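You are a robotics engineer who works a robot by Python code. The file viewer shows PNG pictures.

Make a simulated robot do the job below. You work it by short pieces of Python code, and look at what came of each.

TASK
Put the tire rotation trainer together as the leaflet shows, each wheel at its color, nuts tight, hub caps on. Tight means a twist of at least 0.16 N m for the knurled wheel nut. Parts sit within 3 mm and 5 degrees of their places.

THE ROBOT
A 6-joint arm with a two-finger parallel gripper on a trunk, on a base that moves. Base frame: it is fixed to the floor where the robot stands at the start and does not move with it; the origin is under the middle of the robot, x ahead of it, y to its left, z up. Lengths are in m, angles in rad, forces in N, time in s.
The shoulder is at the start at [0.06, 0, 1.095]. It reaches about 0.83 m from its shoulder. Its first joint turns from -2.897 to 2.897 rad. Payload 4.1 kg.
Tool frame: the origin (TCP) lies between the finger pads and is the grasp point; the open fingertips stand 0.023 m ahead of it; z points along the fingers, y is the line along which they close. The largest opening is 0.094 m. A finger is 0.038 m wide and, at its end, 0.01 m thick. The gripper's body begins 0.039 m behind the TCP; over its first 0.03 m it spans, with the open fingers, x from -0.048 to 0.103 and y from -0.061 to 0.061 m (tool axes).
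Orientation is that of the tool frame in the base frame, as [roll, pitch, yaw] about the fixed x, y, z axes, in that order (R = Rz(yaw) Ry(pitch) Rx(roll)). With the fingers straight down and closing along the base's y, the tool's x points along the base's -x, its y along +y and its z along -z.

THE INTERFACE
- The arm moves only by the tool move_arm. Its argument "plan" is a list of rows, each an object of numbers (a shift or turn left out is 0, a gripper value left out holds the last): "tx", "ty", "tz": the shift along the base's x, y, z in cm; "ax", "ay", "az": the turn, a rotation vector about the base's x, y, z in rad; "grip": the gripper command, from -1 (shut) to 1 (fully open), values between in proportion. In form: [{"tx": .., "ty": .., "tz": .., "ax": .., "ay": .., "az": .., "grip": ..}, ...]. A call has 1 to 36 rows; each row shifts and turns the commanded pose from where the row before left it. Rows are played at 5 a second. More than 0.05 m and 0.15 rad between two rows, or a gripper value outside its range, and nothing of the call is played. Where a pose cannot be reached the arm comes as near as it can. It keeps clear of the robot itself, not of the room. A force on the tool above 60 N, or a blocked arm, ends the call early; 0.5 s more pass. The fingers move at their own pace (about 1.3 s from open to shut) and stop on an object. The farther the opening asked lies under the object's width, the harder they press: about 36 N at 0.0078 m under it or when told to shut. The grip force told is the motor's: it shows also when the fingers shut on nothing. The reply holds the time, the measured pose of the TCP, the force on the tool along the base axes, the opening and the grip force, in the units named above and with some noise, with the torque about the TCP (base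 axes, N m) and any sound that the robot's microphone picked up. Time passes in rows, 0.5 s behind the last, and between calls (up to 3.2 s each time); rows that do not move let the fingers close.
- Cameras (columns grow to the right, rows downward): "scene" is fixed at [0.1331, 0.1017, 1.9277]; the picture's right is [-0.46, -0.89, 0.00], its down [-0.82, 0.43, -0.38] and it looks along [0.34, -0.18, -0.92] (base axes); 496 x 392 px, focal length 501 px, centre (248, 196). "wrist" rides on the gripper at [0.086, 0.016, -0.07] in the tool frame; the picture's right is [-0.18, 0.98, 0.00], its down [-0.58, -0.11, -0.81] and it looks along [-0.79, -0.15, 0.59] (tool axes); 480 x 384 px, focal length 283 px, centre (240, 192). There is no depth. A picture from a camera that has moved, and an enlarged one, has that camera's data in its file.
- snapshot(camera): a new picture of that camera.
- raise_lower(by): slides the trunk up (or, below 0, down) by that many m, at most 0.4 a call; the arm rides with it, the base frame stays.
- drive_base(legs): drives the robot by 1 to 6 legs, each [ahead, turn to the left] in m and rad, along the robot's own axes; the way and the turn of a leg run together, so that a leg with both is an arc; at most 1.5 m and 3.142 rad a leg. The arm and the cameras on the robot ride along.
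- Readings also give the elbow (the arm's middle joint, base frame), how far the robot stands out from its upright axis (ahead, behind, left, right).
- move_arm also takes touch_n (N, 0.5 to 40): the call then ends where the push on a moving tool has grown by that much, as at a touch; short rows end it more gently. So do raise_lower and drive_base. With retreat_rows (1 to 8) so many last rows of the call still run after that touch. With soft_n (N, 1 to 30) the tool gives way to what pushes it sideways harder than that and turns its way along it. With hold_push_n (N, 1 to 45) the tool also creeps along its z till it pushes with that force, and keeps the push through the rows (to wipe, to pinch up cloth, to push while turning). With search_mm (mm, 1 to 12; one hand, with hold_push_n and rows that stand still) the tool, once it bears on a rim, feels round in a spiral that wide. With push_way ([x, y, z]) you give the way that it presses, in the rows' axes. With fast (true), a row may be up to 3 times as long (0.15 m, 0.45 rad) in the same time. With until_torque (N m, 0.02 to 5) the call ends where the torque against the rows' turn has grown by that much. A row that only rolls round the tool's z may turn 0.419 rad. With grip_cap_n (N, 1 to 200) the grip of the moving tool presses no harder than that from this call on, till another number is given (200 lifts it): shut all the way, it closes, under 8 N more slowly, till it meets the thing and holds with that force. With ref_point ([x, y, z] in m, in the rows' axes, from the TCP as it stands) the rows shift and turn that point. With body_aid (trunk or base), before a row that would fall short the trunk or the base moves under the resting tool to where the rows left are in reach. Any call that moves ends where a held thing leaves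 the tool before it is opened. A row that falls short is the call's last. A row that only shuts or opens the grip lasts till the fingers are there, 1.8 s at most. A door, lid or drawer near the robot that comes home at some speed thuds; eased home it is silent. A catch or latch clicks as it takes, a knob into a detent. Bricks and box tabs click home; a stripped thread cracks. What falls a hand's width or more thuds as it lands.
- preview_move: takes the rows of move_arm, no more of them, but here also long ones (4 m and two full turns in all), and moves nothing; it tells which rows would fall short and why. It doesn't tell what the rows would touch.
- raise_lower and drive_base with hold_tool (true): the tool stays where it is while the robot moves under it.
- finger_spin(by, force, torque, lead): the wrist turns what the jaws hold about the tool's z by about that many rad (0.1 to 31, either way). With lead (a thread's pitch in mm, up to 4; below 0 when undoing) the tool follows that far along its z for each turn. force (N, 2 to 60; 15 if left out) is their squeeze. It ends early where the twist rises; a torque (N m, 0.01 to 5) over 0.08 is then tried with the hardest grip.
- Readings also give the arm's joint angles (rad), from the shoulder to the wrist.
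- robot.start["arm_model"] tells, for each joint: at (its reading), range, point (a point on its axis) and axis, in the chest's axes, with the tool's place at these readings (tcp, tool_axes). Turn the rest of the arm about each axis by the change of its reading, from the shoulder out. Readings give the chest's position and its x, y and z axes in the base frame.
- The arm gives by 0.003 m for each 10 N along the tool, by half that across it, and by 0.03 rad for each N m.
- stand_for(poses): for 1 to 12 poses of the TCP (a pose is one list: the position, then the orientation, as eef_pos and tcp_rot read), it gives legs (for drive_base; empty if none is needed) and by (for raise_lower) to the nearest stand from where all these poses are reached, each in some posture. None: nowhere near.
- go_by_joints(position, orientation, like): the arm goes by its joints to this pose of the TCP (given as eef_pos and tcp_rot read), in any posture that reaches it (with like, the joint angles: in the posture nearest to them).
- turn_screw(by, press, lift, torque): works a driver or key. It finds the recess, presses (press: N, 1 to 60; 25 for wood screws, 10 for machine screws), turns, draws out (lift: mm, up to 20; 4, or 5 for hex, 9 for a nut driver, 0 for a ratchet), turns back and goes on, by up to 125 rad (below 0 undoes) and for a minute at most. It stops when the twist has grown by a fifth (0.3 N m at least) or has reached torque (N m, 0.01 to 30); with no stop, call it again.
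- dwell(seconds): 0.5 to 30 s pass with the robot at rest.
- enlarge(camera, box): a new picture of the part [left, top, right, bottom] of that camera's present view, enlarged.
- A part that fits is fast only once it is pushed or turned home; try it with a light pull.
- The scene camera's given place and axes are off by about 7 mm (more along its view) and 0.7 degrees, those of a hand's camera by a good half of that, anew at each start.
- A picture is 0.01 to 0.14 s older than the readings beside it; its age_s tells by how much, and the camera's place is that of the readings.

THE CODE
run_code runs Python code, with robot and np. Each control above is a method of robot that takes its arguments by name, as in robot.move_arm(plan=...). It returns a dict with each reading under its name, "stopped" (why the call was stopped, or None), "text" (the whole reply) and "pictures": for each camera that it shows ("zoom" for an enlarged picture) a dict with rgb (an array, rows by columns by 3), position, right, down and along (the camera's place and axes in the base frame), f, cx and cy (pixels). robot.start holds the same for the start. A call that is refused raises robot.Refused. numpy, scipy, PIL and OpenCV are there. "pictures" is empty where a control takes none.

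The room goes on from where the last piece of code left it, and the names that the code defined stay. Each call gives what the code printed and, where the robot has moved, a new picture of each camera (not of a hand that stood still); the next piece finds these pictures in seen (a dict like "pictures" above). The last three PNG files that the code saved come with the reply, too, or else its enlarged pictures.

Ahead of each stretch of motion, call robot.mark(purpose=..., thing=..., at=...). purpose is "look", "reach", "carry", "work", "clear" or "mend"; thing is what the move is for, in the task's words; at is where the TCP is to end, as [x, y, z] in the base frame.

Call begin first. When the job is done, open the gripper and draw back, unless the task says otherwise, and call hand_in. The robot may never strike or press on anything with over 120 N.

Request:
begin()

```text
The code runs in /workdir/runs/start0.
time_s: 0.0
eef_pos: [0.2591, -0.3451, 1.106]
tcp_rot: [3.14, 0.0, -3.142]
ft_force: [0.8, 0.5, -0.1]
wrist_torque: [0.01, -0.03, 0.03]
grip_width: 0.0943
grasp_force: 0.0
joint angles: [1.049, 0.138, 0.0, 1.89, 0.0, 1.114, -1.049]
elbow: [0.0988, -0.0699, 1.4015]
trunk travel left (down, up): [-0.525, 0.065]
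robot x, y, heading: [0.0019, -0.0029, -0.004]
stands out: [0.309, 0.255, 0.27, 0.405]
chest position: [-0.0012, 0.0003, 1.0953]
chest axes: [[1.0, 0.0, 0.0], [0.0, 1.0, 0.0], [0.0, 0.0, 1.0]]
at 0 s; pictures: scene, wrist
```

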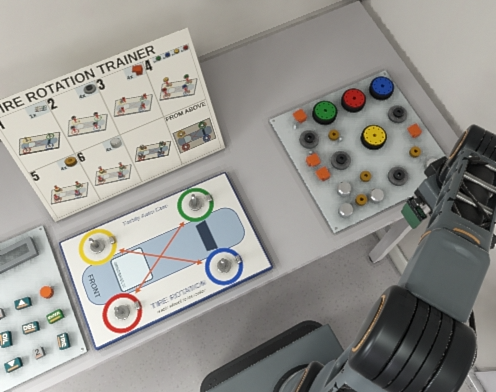

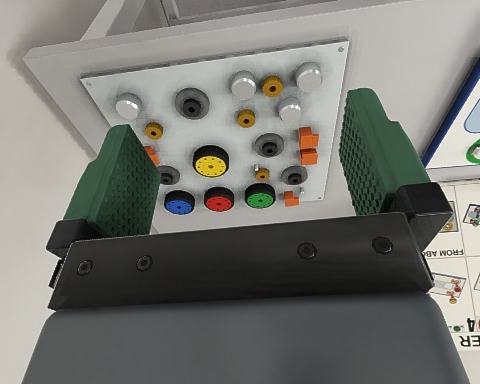

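```python
import numpy as np
from PIL import Image
print(robot.start.keys())
print(robot.start['arm_model'])
for k,v in robot.start['pictures'].items():
    print(k,{a:b for a,b in v.items() if a!='rgb'})
r=robot.enlarge(camera='scene',box=[0,20,240,225])
print(r['text'])
print({a:b for a,b in r['pictures']['zoom'].items() if a!='rgb'}, r['pictures']['zoom']['rgb'].shape)
r=robot.enlarge(camera='scene',box=[50,165,280,355])
r=robot.enlarge(camera='scene',box=[260,60,460,240])
```

```text
dict_keys(['stopped', 'text', 'time_s', 'eef_pos', 'tcp_rot', 'ft_force', 'wrist_torque', 'grip_width', 'grasp_force', 'joint angles', 'elbow', 'trunk travel left (down, up)', 'robot x, y, heading', 'stands out', 'chest position', 'chest axes', 'pictures', 'arm_model'])
{'at': [1.04912, 0.13753, 0.0, 1.89072, 0.0, 1.11335, -1.04912], 'range': [[-2.86234, 2.86234], [-1.46608, 2.05949], [0.0, 0.0], [0.03491, 2.56563], [-2.86234, 2.86234], [-2.00713, 2.00713], [-3.00197, 3.00197]], 'point': [[0.06, 0.0, -0.1608], [0.06, 0.0, 0.0001], [0.0664, -0.0111, 0.0928], [0.0993, -0.0682, 0.3043], [0.1554, -0.1659, 0.2892], [0.2578, -0.3441, 0.188], [0.2578, -0.3441, 0.118]], 'axis': [[0.0, 0.0, -1.0], [0.867, 0.4983, 0.0], [0.0, 0.0, 0.0], [0.867, 0.4983, 0.0], [0.4471, -0.7778, -0.4417], [0.867, 0.4984, -0.0001], [-0.0001, -0.0001, -1.0]], 'slides': [False, False, False, False, False, False, False], 'tcp': [0.2578, -0.3441, 0.011], 'tool_axes': [[-1.0, -0.0001, 0.0001], [-0.0001, 1.0, -0.0001], [-0.0001, -0.0001, -1.0]]}
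scene {'position': array([0.1331, 0.1017, 1.9277]), 'right': array([-0.4619, -0.8869,  0.    ]), 'down': array([-0.8198,  0.427 , -0.3815]), 'along': array([ 0.3384, -0.1763, -0.9243]), 'f': 501.4, 'cx': 248.0, 'cy': 196.0, 'age_s': 0.038}
wrist {'position': array([ 0.1722, -0.3296,  1.1747]), 'right': array([1.821e-01, 9.833e-01, 1.000e-04]), 'down': array([ 0.581 , -0.1076,  0.8067]), 'along': array([ 0.7932, -0.1468, -0.5909]), 'f': 283.3, 'cx': 240.0, 'cy': 192.0, 'age_s': 0.042}
1.91 times; it has an f, cx and cy of its own
{'position': array([0.1331, 0.1017, 1.9277]), 'right': array([-0.4619, -0.8869,  0.    ]), 'down': array([-0.8198,  0.427 , -0.3815]), 'along': array([ 0.3384, -0.1763, -0.9243]), 'f': 958.7, 'cx': 474.2, 'cy': 336.5, 'age_s': 0.038} (392, 496, 3)
at 0 s; pictures: 002_zoom.png, 003_zoom.png, 004_zoom.png
```

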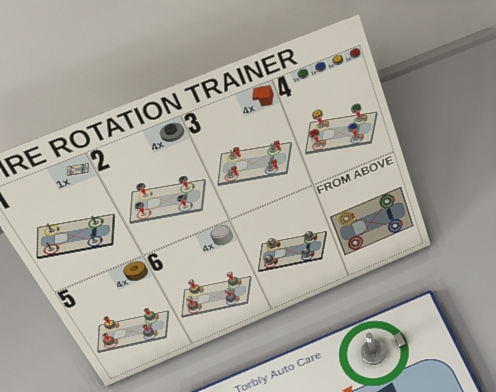

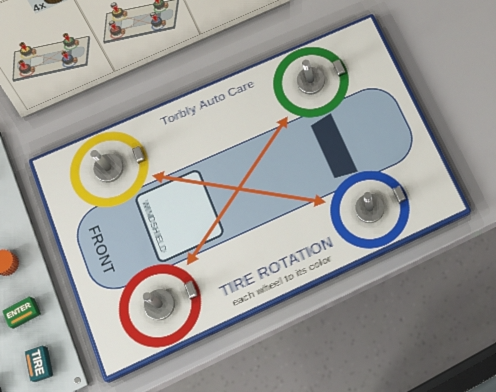

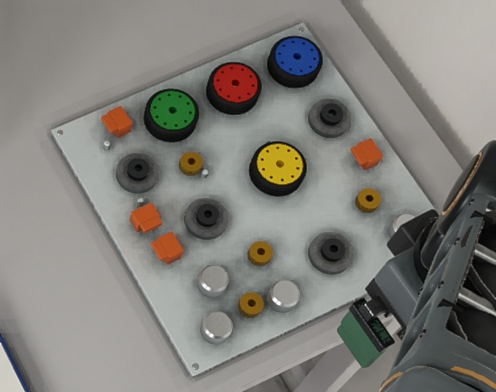

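```python
import cv2
def zoom(cam,box,name=None,scale=2):
    r=robot.enlarge(camera=cam,box=list(box))
    p=r['pictures']['zoom']
    if name:
        im=Image.fromarray(p['rgb'])
        im=im.resize((im.width*scale,im.height*scale),Image.BICUBIC)
        im.save(name)
    return p
z1=zoom('scene',[0,85,83,165],'a1.png')
z2=zoom('scene',[45,70,128,145],'a2.png')
z3=zoom('scene',[90,55,173,125],'a3.png')
```

```text
at 0 s; pictures: a1.png, a2.png, a3.png
```

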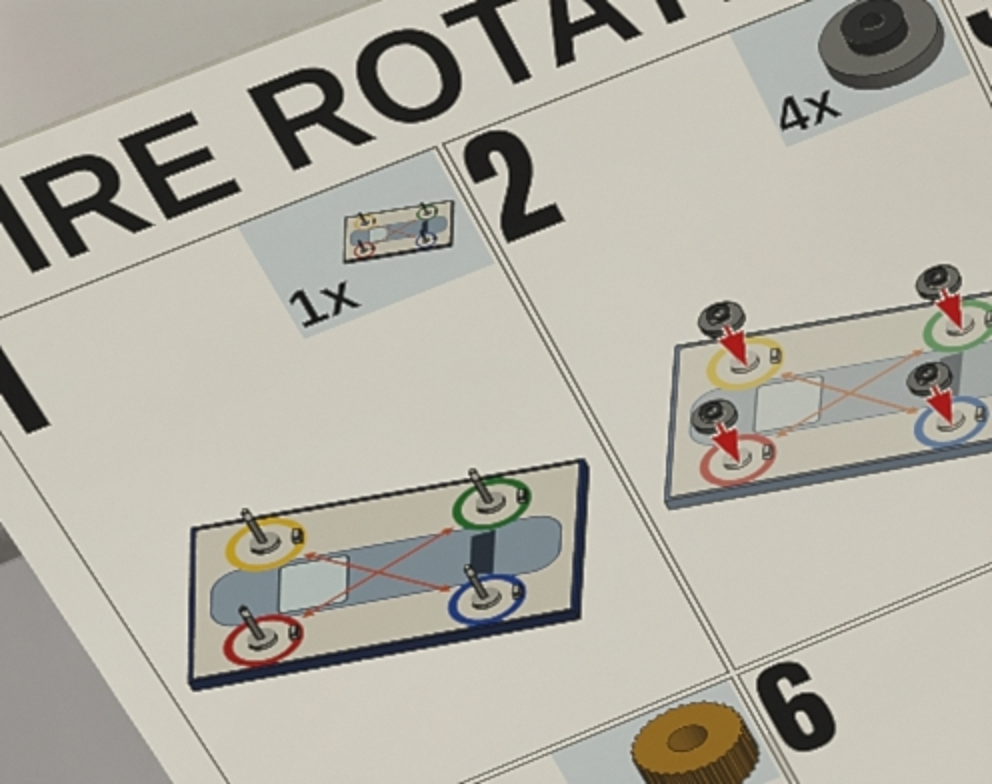

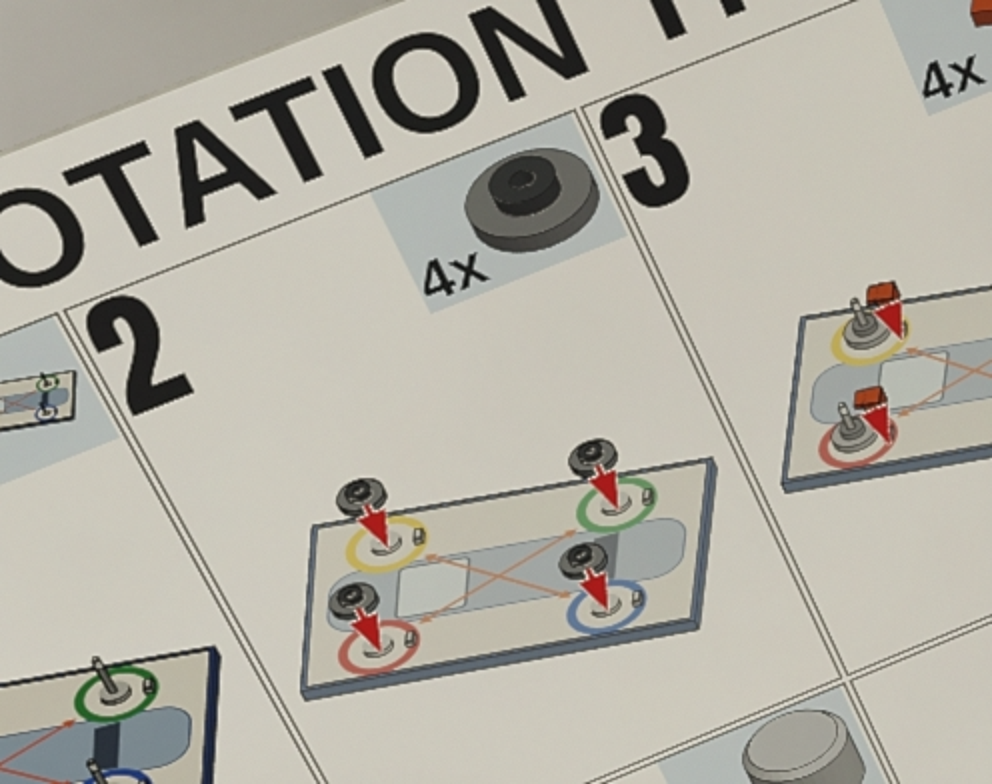

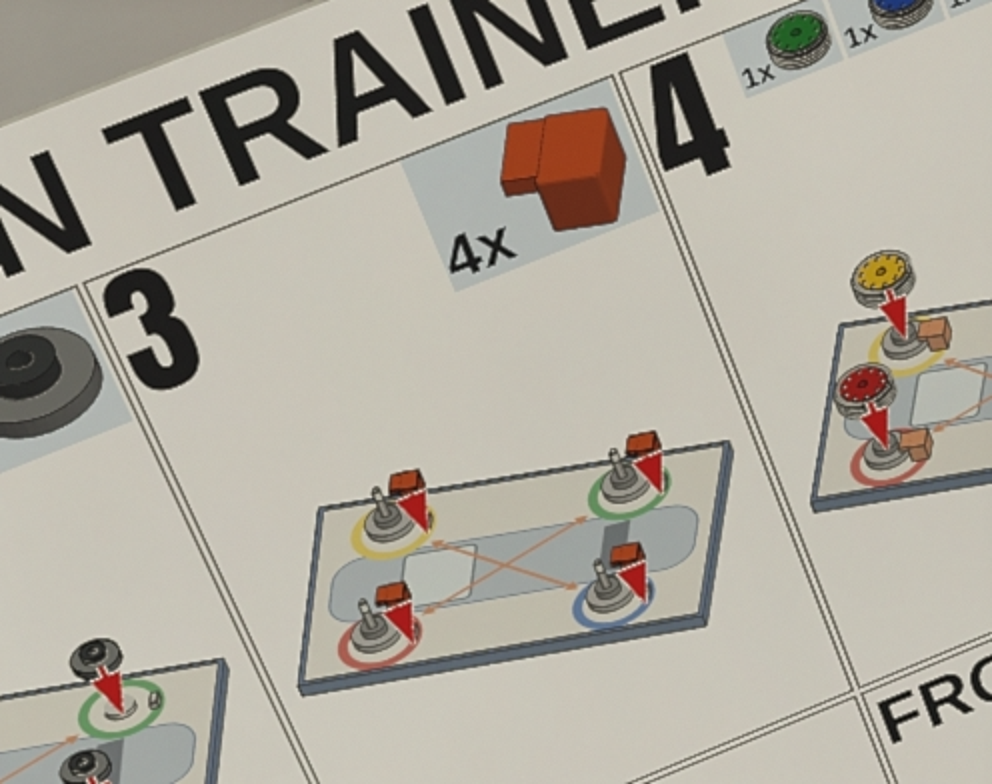

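```python
z1=zoom('scene',[135,35,218,110],'a1.png')
z2=zoom('scene',[25,145,108,215],'a2.png')
z3=zoom('scene',[75,125,158,195],'a3.png')
```

```text
at 0 s; pictures: a1.png, a2.png, a3.png
```

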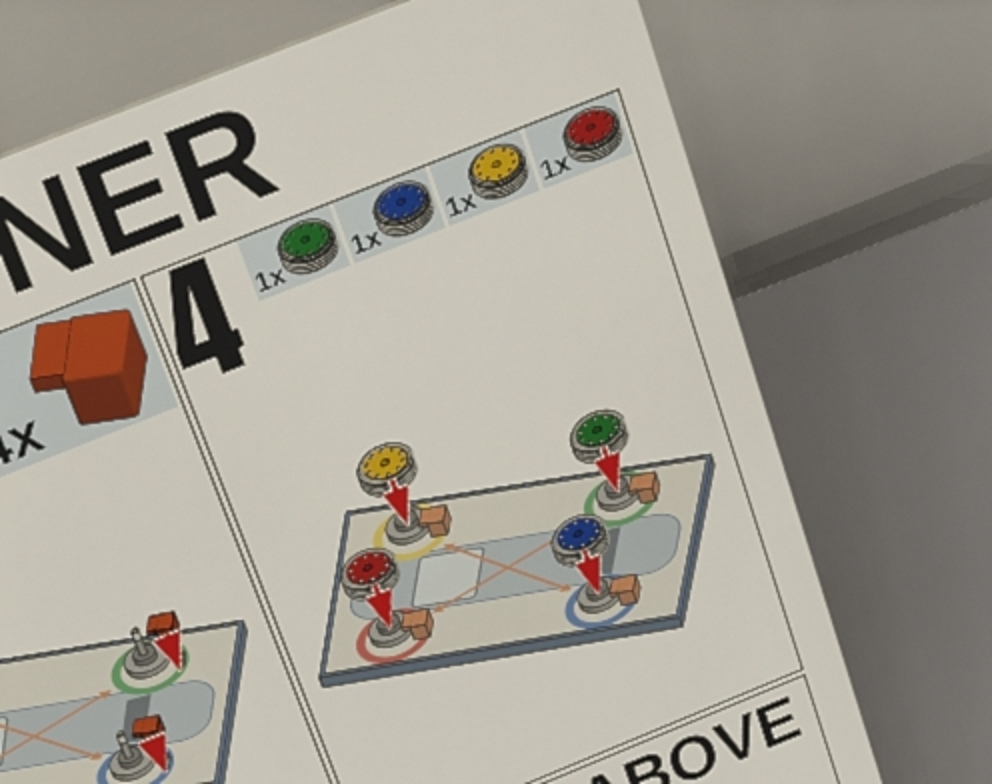

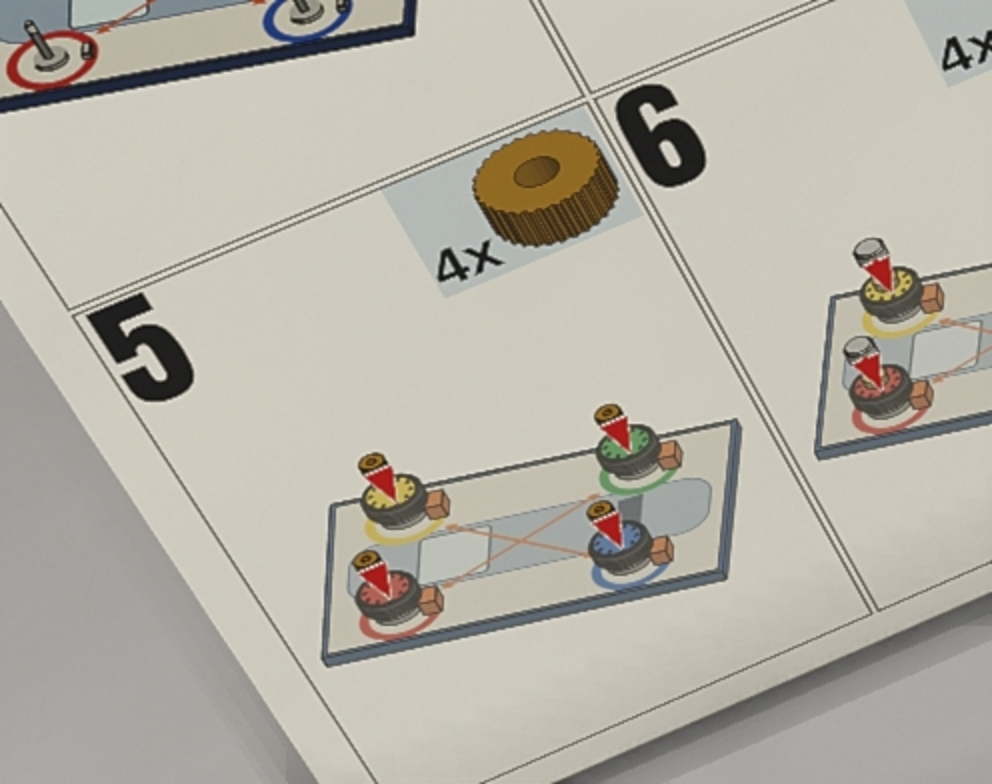

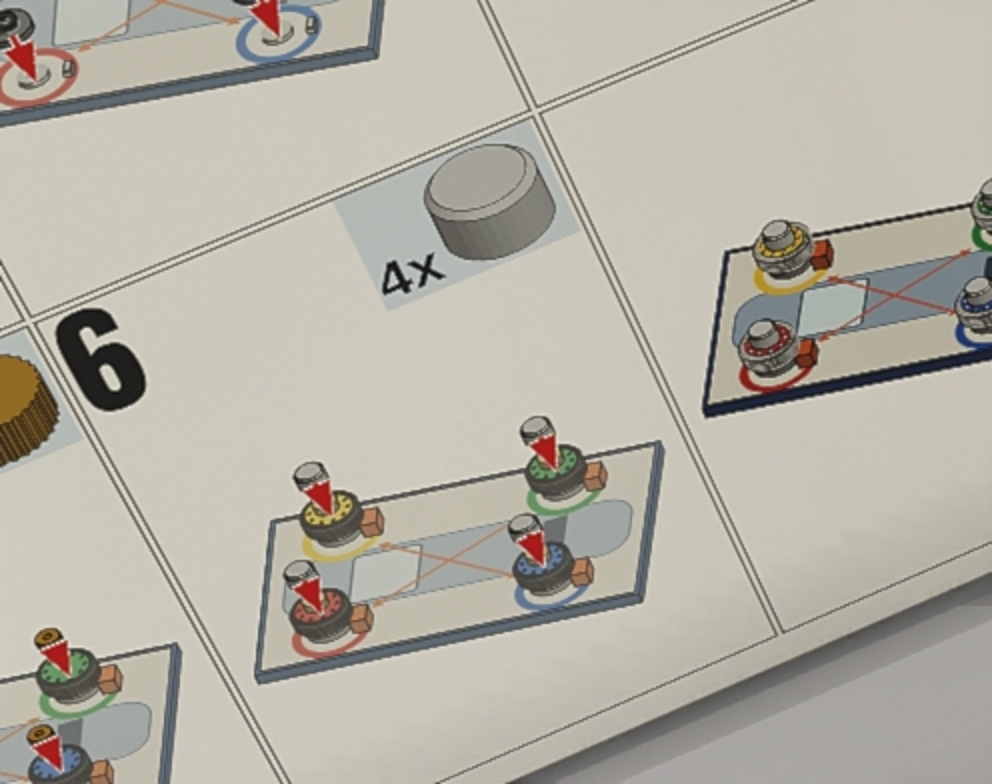

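```python
z1=zoom('scene',[120,110,190,170],'a1.png')
z2=zoom('scene',[160,95,230,160],'a2.png')
z3=zoom('scene',[165,175,235,230],'a3.png')
```

```text
at 0 s; pictures: a1.png, a2.png, a3.png
```

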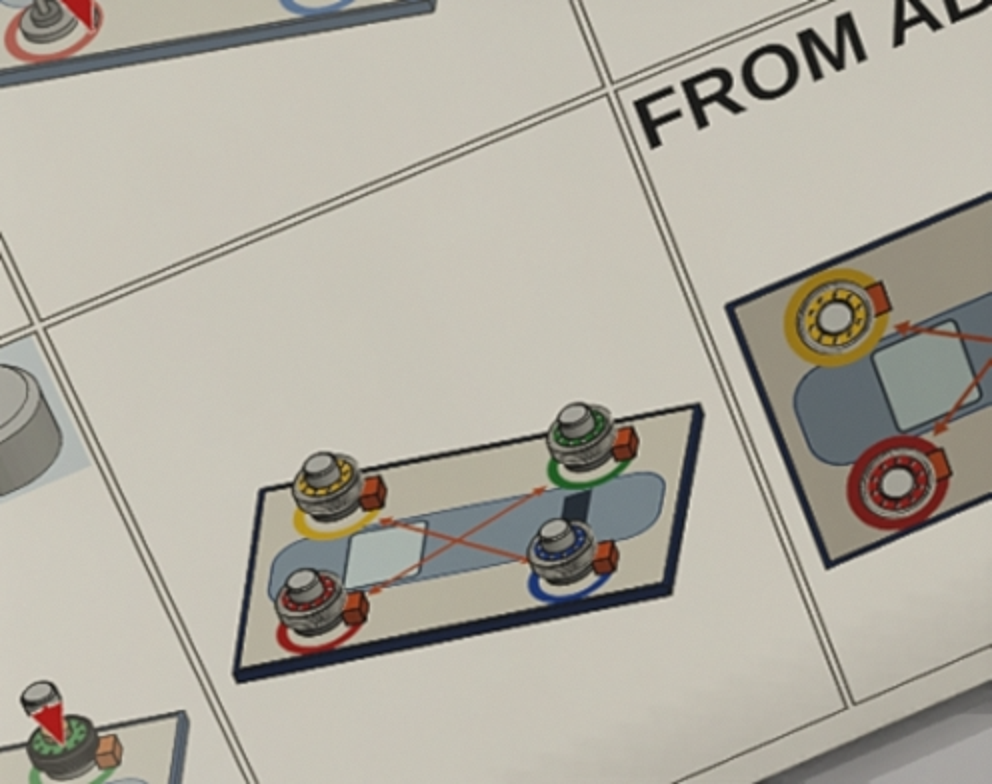

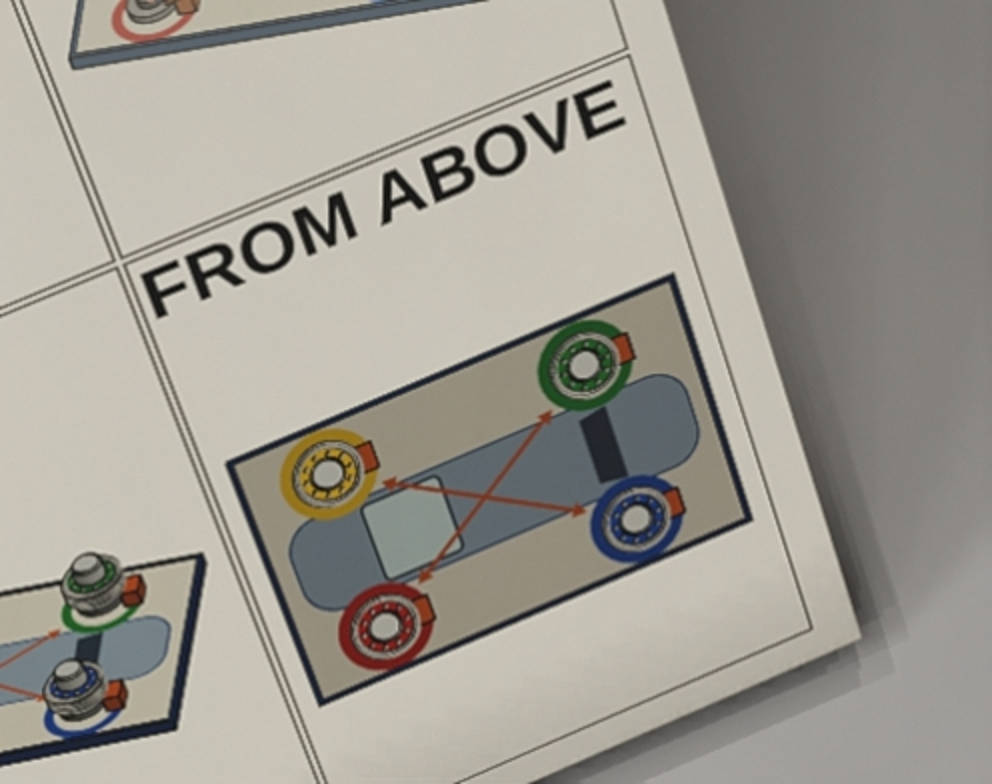

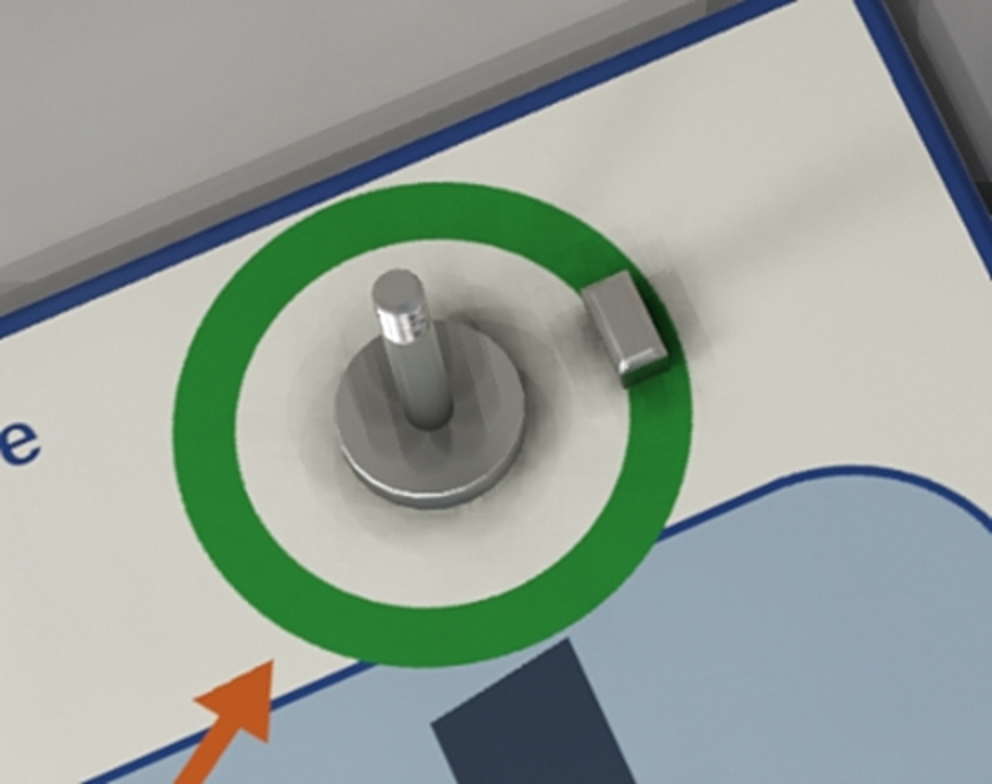

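```python
z1=zoom('scene',[280,95,363,165],'a1.png')
z2=zoom('scene',[295,145,378,215],'a2.png')
z3=zoom('scene',[355,70,438,145],'a3.png')
```

```text
at 0 s; pictures: a1.png, a2.png, a3.png
```

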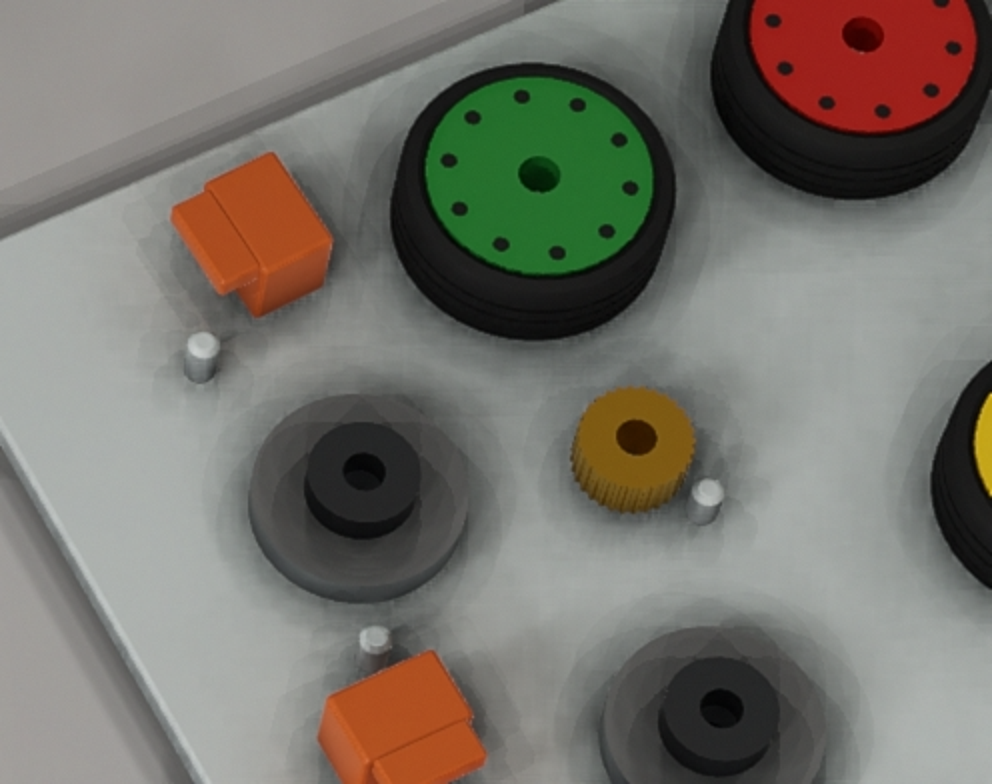

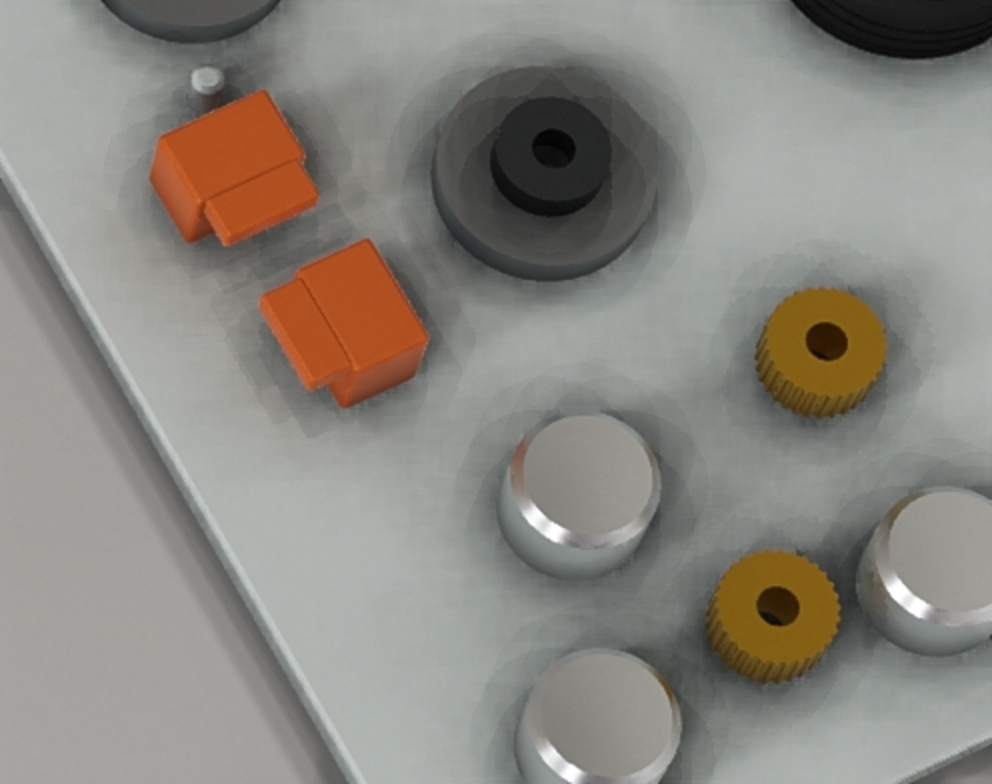

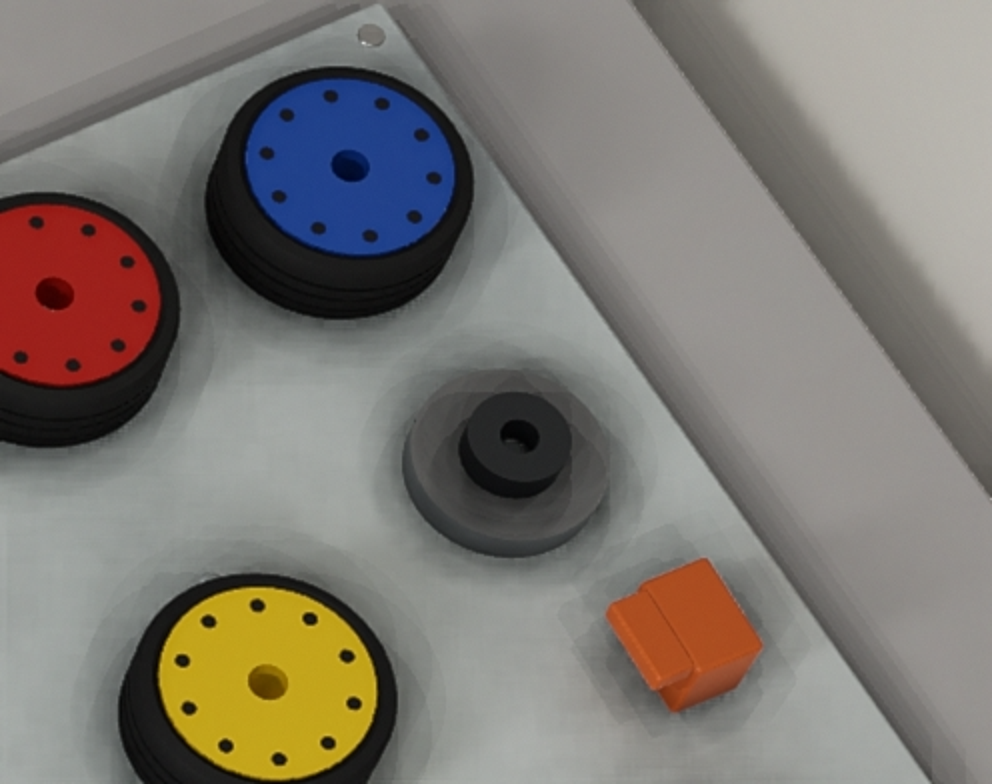

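```python
w1=zoom('wrist',[220,110,340,215],'a1.png')
w2=zoom('wrist',[215,45,345,140],'a2.png')
w3=zoom('wrist',[100,75,250,225],'a3.png')
```

```text
at 0 s; pictures: a1.png, a2.png, a3.png
```

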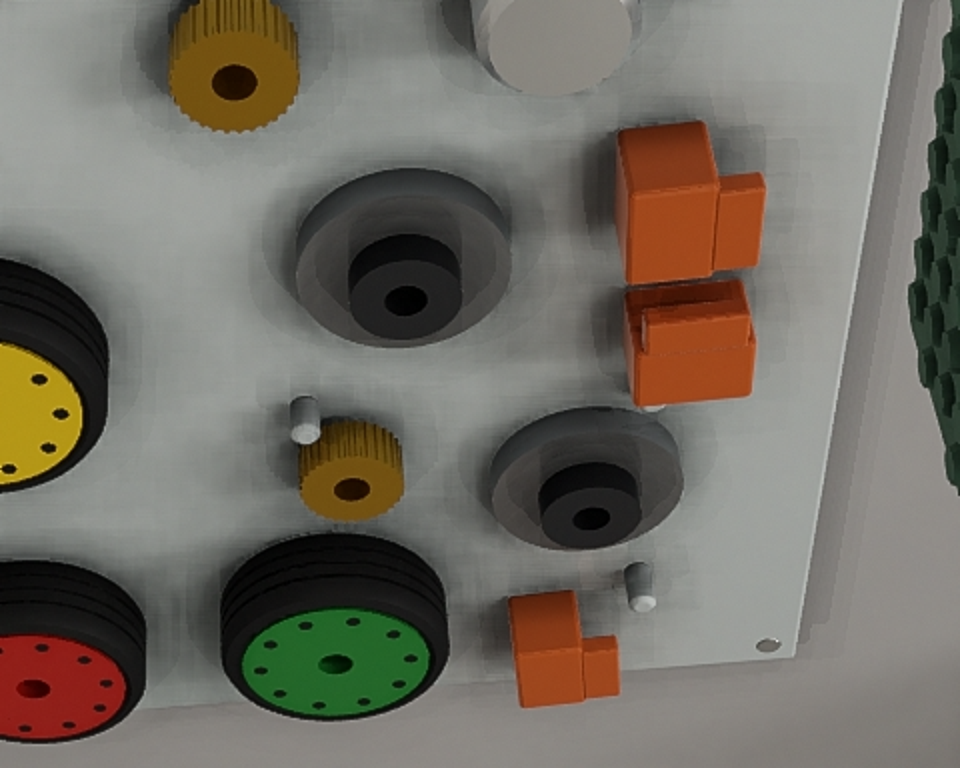

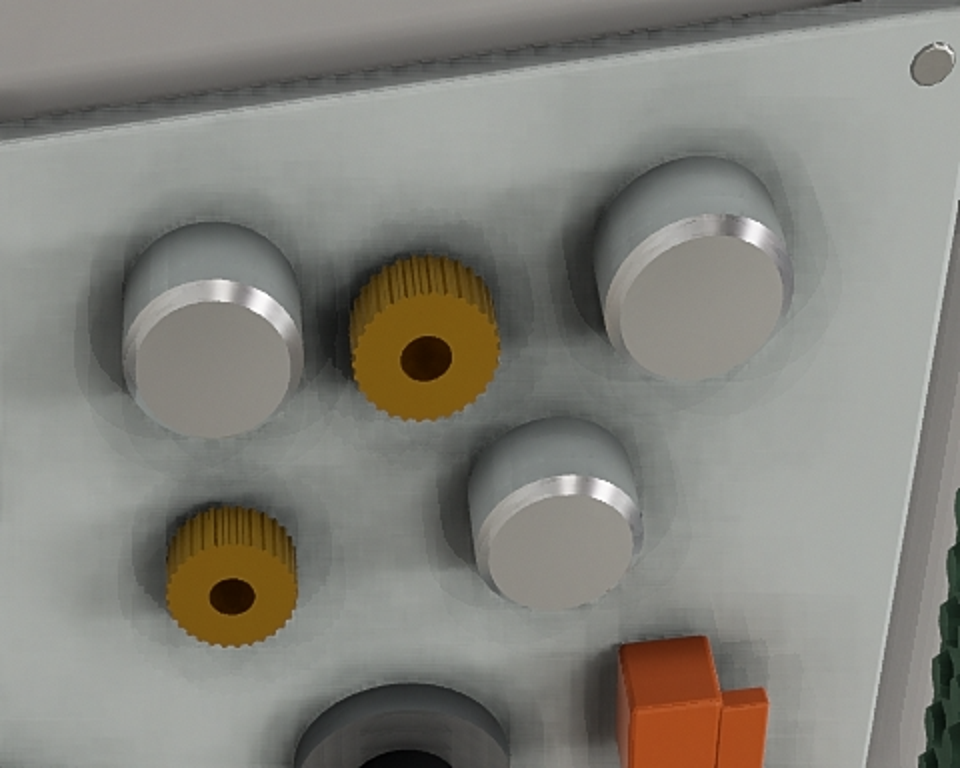

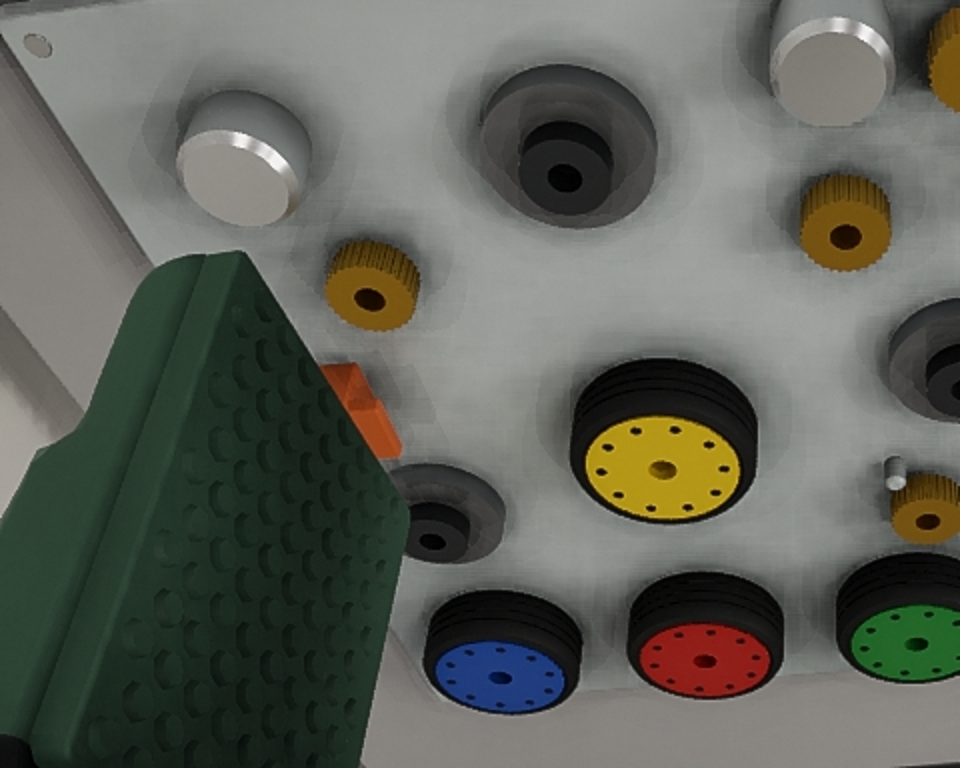

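```python
from scipy.spatial.transform import Rotation as Rot
from scipy.optimize import least_squares
def camR(p): return np.array([p['right'],p['down'],p['along']]).T
def ray(p,u,v):
    d=camR(p)@np.array([(u-p['cx'])/p['f'],(v-p['cy'])/p['f'],1.0]); return np.array(p['position']),d/np.linalg.norm(d)
def proj(p,X):
    X=np.asarray(X,float); c=(X-np.array(p['position']))@camR(p)
    return np.stack([p['cx']+p['f']*c[...,0]/c[...,2],p['cy']+p['f']*c[...,1]/c[...,2]],-1)
def onz(p,u,v,z):
    o,d=ray(p,u,v); return o+d*(z-o[2])/d[2]
def tri(obs):
    A=np.zeros((3,3));b=np.zeros(3)
    for p,u,v in obs:
        o,d=ray(p,u,v);M=np.eye(3)-np.outer(d,d);A+=M;b+=M@o
    X=np.linalg.solve(A,b)
    return X,[float(np.linalg.norm(np.cross(X-ray(p,u,v)[0],ray(p,u,v)[1]))) for p,u,v in obs]
for n,p in dict(z1=z1,z2=z2,z3=z3,w1=w1,w2=w2,w3=w3).items(): print(n,p['f'],p['cx'],p['cy'],p['rgb'].shape)
pairs={'green':[(z1,539,174),(w1,335,664)],'red':[(z1,863,34),(w1,33,689)],'nutA':[(z1,636,437),(w1,351,489)],
'discA':[(z1,364,471),(w1,591,518)],'discB':[(z2,553,148),(w1,406,300)],'nutB':[(z2,826,341),(w1,234,82)],'nutC':[(z2,778,606),(w2,426,358)],
'blue':[(z3,350,165),(w3,500,678)],'yellow':[(z3,267,682),(w3,662,470)],'discC':[(z3,519,436),(w3,432,542)],'pin1':[(z1,203,344),(w1,643,604)],'pin2':[(z1,707,490),(w1,305,434)]}
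for k,o in pairs.items():
    X,e=tri([(p,u/2,v/2) for p,u,v in o]);print(k,X.round(4),np.round(e,4))
S0=robot.start['pictures']['scene'];W0=robot.start['pictures']['wrist']
```

```text
z1 2807.7 -163.6 565.6 (392, 496, 3)
z2 2807.7 -247.6 285.6 (392, 496, 3)
z3 2620.5 -528.2 658.6 (392, 496, 3)
w1 1036.2 93.7 299.9 (384, 480, 3)
w2 1046.1 92.3 559.4 (384, 480, 3)
w3 725.3 406.4 299.5 (384, 480, 3)
green [ 0.6395 -0.3771  0.8556] [0.0026 0.0026]
red [ 0.6389 -0.4618  0.8534] [0.0023 0.0023]
nutA [ 0.5755 -0.3648  0.8476] [0.0029 0.0029]
discA [ 0.5939 -0.3064  0.8511] [0.003 0.003]
discB [ 0.5086 -0.3448  0.8508] [0.0033 0.0033]
nutB [ 0.4437 -0.3728  0.8485] [0.0036 0.0036]
nutC [ 0.3956 -0.33    0.8522] [0.0039 0.0039]
blue [ 0.6386 -0.5476  0.8507] [0.0016 0.0016]
yellow [ 0.5253 -0.4487  0.8527] [0.0027 0.0027]
discC [ 0.5584 -0.5454  0.8427] [0.0018 0.0018]
pin1 [ 0.6402 -0.293   0.8462] [0.0027 0.0027]
pin2 [ 0.5592 -0.374   0.842 ] [0.003 0.003]
at 0 s; pictures: none, as the robot has not moved
```

```python
sg=zoom('scene',[160,170,243,236])
sy=zoom('scene',[60,212,143,278],'a1.png')
sr=zoom('scene',[82,278,165,344],'a2.png')
sb=zoom('scene',[185,233,268,299],'a3.png')
for n,(u,v) in dict(g=(195,204),y=(98,246),r=(122,312),b=(224,266),c1=(59,242),c2=(97,350),c3=(272,267),c4=(226,172),lf1=(55,221),lf2=(230,146),t1=(264,112),t2=(335,238),t3=(386,68),kp=(88,352),kp2=(45,226)).items():
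    print(n,onz(S0,u,v,0.835).round(3))
```

```text
g [0.573 0.013 0.835]
y [0.581 0.251 0.835]
r [0.419 0.259 0.835]
b [0.408 0.019 0.835]
c1 [0.631 0.326 0.835]
c2 [0.37  0.335 0.835]
c3 [ 0.357 -0.075  0.835]
c4 [ 0.613 -0.089  0.835]
lf1 [0.684 0.318 0.835]
lf2 [ 0.672 -0.129  0.835]
t1 [ 0.719 -0.249  0.835]
t2 [ 0.35  -0.235  0.835]
t3 [ 0.689 -0.598  0.835]
kp [0.375 0.353 0.835]
kp2 [0.683 0.342 0.835]
at 0 s; pictures: a1.png, a2.png, a3.png
```

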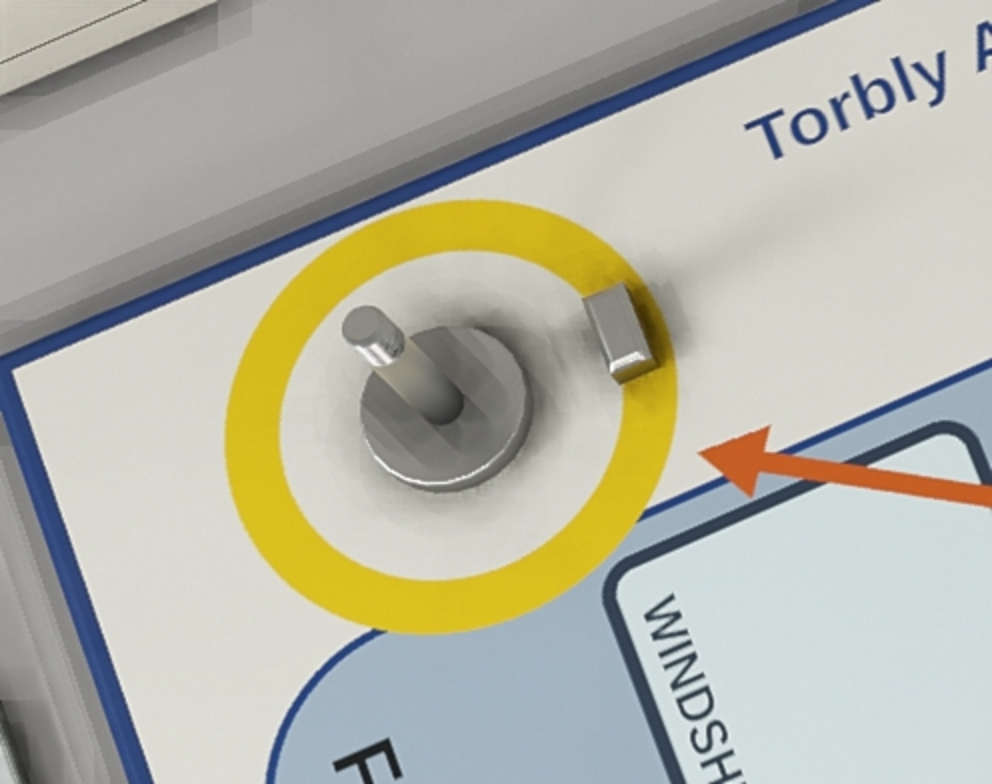

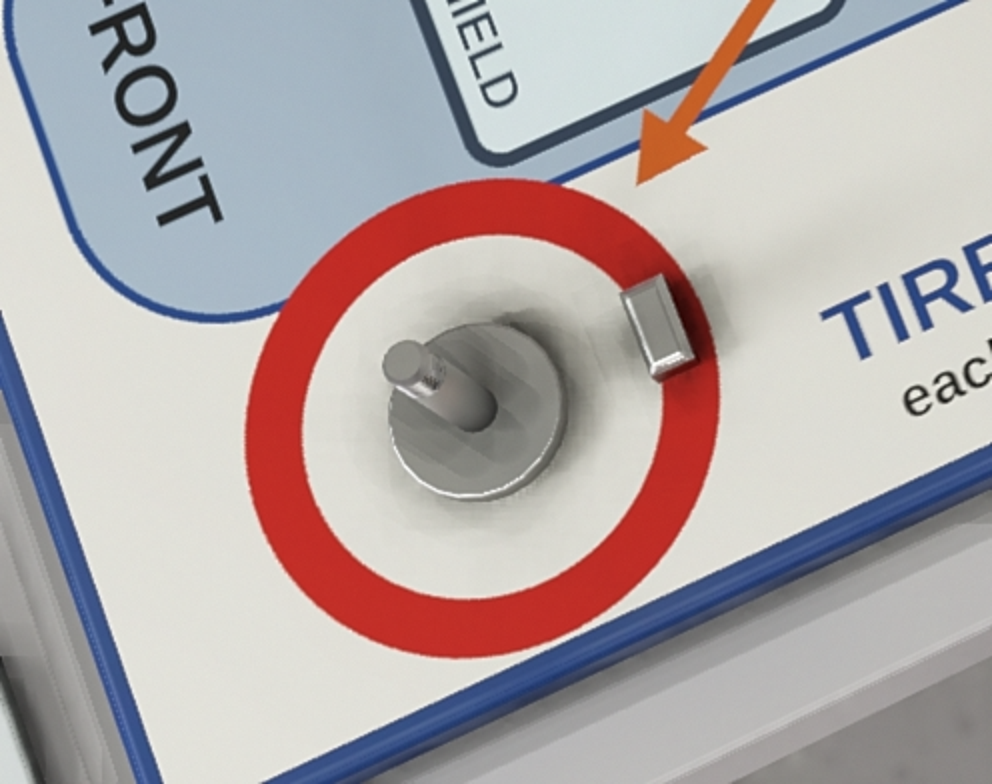

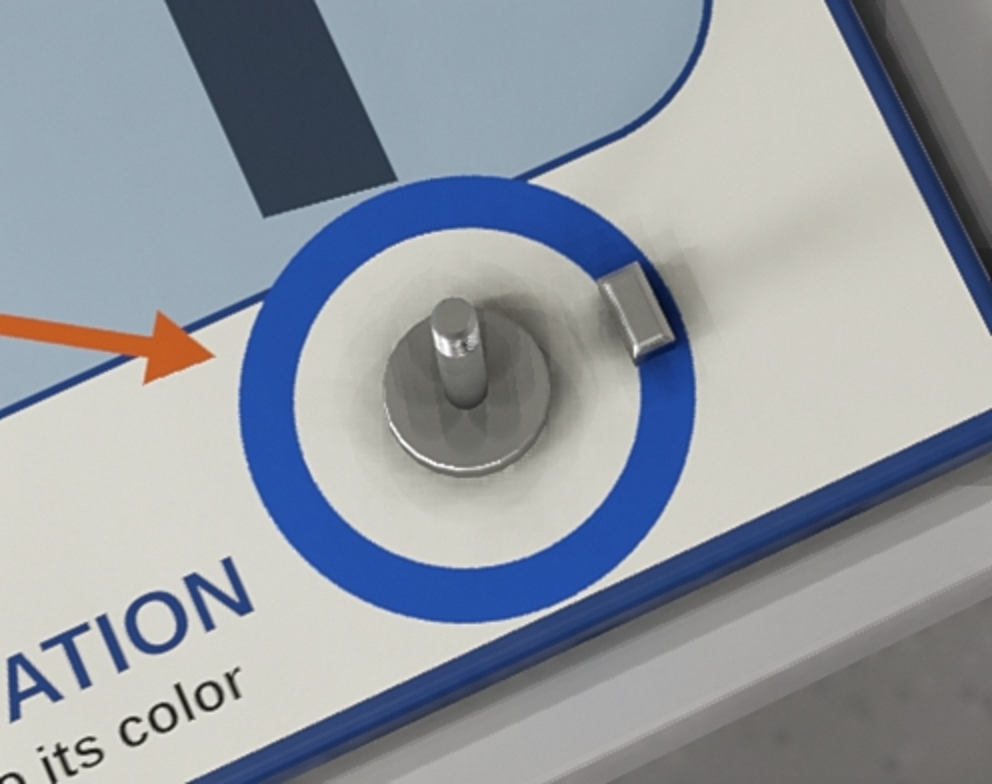

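```python
p=zoom('scene',[170,190,496,392],'a1.png')
p=zoom('wrist',[0,0,480,130],'a2.png')
D=[np.pi,0,np.pi]
poses=[[0.64,-0.548,0.86]+D,[0.64,-0.548,0.93]+D,[0.66,-0.31,0.86]+D,[0.581,0.251,0.96]+D,[0.581,0.251,0.86]+D,[0.419,0.259,0.86]+D,[0.39,-0.55,0.86]+D,[0.408,0.019,0.86]+D,[0.39,-0.29,0.86]+D]
print(robot.stand_for(poses=poses))
for n,(u,v) in dict(b1=(200,392),b2=(205,375),b3=(320,321),b4=(340,345)).items():
    print(n,[onz(S0,u,v,z).round(3) for z in (0.2,0.3,0.4)])
for n,(u,v) in dict(e1=(40,392),e2=(340,256),e3=(400,226),e4=(358,2)).items():
    print(n,[onz(S0,u,v,z).round(3) for z in (0.82,)])
for n,(u,v) in dict(f1=(392,272),f2=(378,262),f3=(372,252)).items():
    print(n,[onz(S0,u,v,z).round(3) for z in (0.0,0.04)])
```

```text
{'stopped': None, 'text': 'legs: [[0.0, -0.464], [0.3354, 0.0], [0.0, 0.464]]\nby: -0.3', 'legs': [[0.0, -0.464], [0.3354, 0.0], [0.0, 0.464]], 'by': -0.3, 'pictures': {}}
b1 [array([0.233, 0.223, 0.2  ]), array([0.227, 0.216, 0.3  ]), array([0.222, 0.209, 0.4  ])]
b2 [array([0.272, 0.187, 0.2  ]), array([0.264, 0.182, 0.3  ]), array([0.256, 0.177, 0.4  ])]
b3 [array([ 0.248, -0.233,  0.2  ]), array([ 0.241, -0.213,  0.3  ]), array([ 0.235, -0.194,  0.4  ])]
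b4 [array([ 0.15 , -0.252,  0.2  ]), array([ 0.149, -0.231,  0.3  ]), array([ 0.148, -0.211,  0.4  ])]
e1 [array([0.349, 0.472, 0.82 ])]
e2 [array([ 0.311, -0.227,  0.82 ])]
e3 [array([ 0.308, -0.389,  0.82 ])]
e4 [array([ 0.924, -0.663,  0.82 ])]
f1 [array([ 0.293, -0.617,  0.   ]), array([ 0.29 , -0.602,  0.04 ])]
f2 [array([ 0.352, -0.591,  0.   ]), array([ 0.348, -0.576,  0.04 ])]
f3 [array([ 0.397, -0.592,  0.   ]), array([ 0.392, -0.578,  0.04 ])]
at 0 s; pictures: scene, wrist, a1.png, a2.png
```

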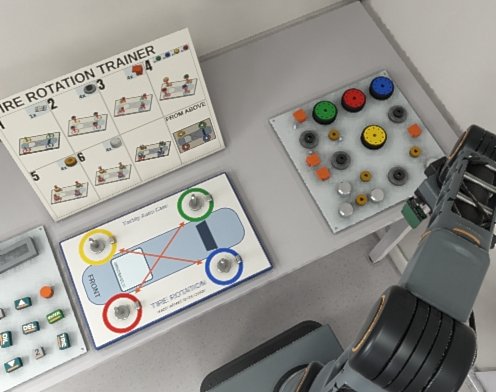

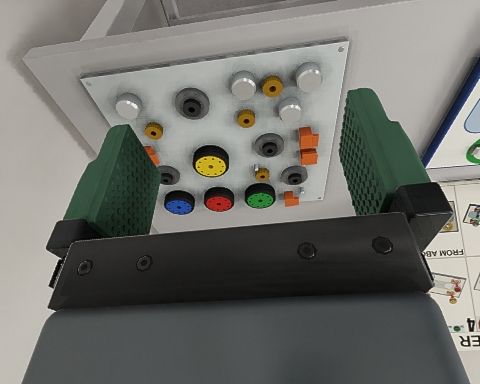

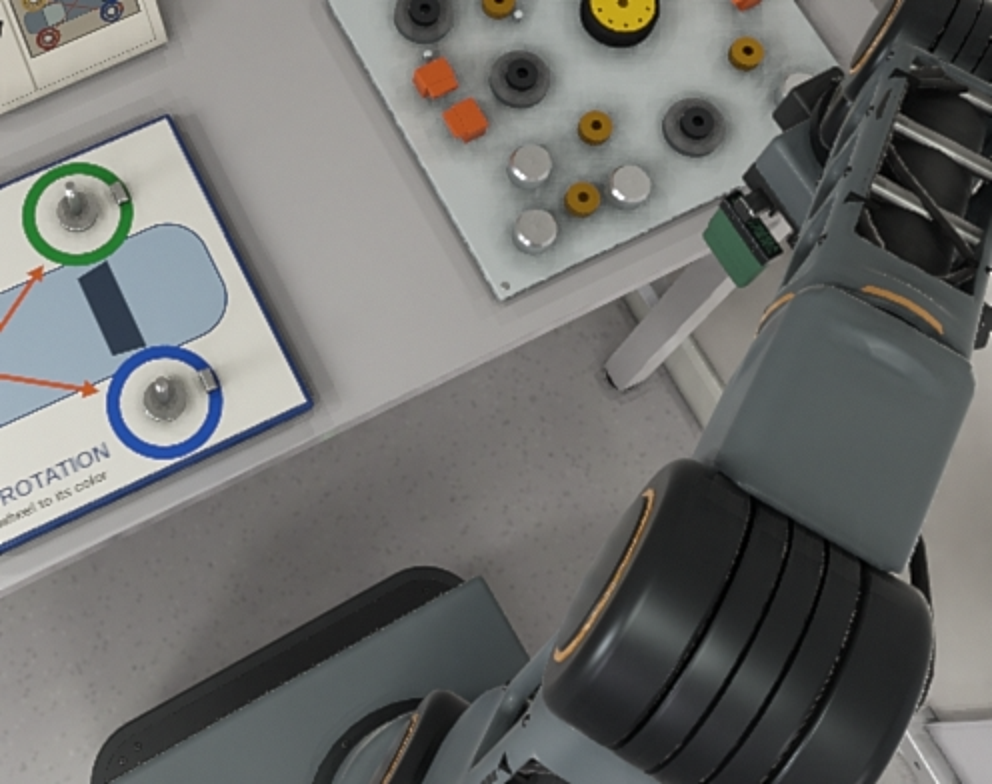

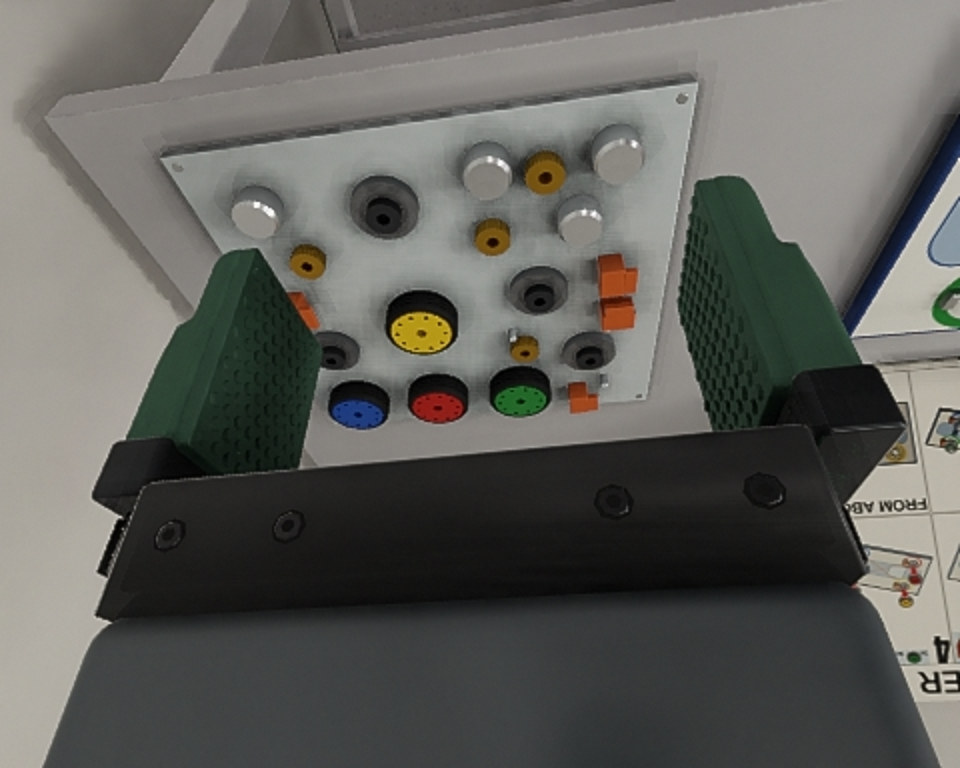

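```python
for i in range(4):
    r=robot.snapshot(camera='wrist'); p=r['pictures']['wrist']
    print(r['text'][:200].replace('\n',' | '), p['position'],p['right'],p['along'])
print(r.keys())
p=zoom('scene',[380,230,496,392],'a1.png')
p=zoom('scene',[190,300,350,392],'a2.png')
p=zoom('wrist',[0,0,240,190],'a3.png')
```

```text
taken [ 0.1722 -0.3296  1.1747] [1.821e-01 9.833e-01 1.000e-04] [ 0.7932 -0.1468 -0.5909]
taken [ 0.1722 -0.3296  1.1747] [1.821e-01 9.833e-01 1.000e-04] [ 0.7932 -0.1468 -0.5909]
taken [ 0.1722 -0.3296  1.1747] [1.821e-01 9.833e-01 1.000e-04] [ 0.7932 -0.1468 -0.5909]
taken [ 0.1722 -0.3296  1.1747] [1.821e-01 9.833e-01 1.000e-04] [ 0.7932 -0.1468 -0.5909]
dict_keys(['stopped', 'text', 'taken', 'pictures'])
at 0 s; pictures: a1.png, a2.png, a3.png
```

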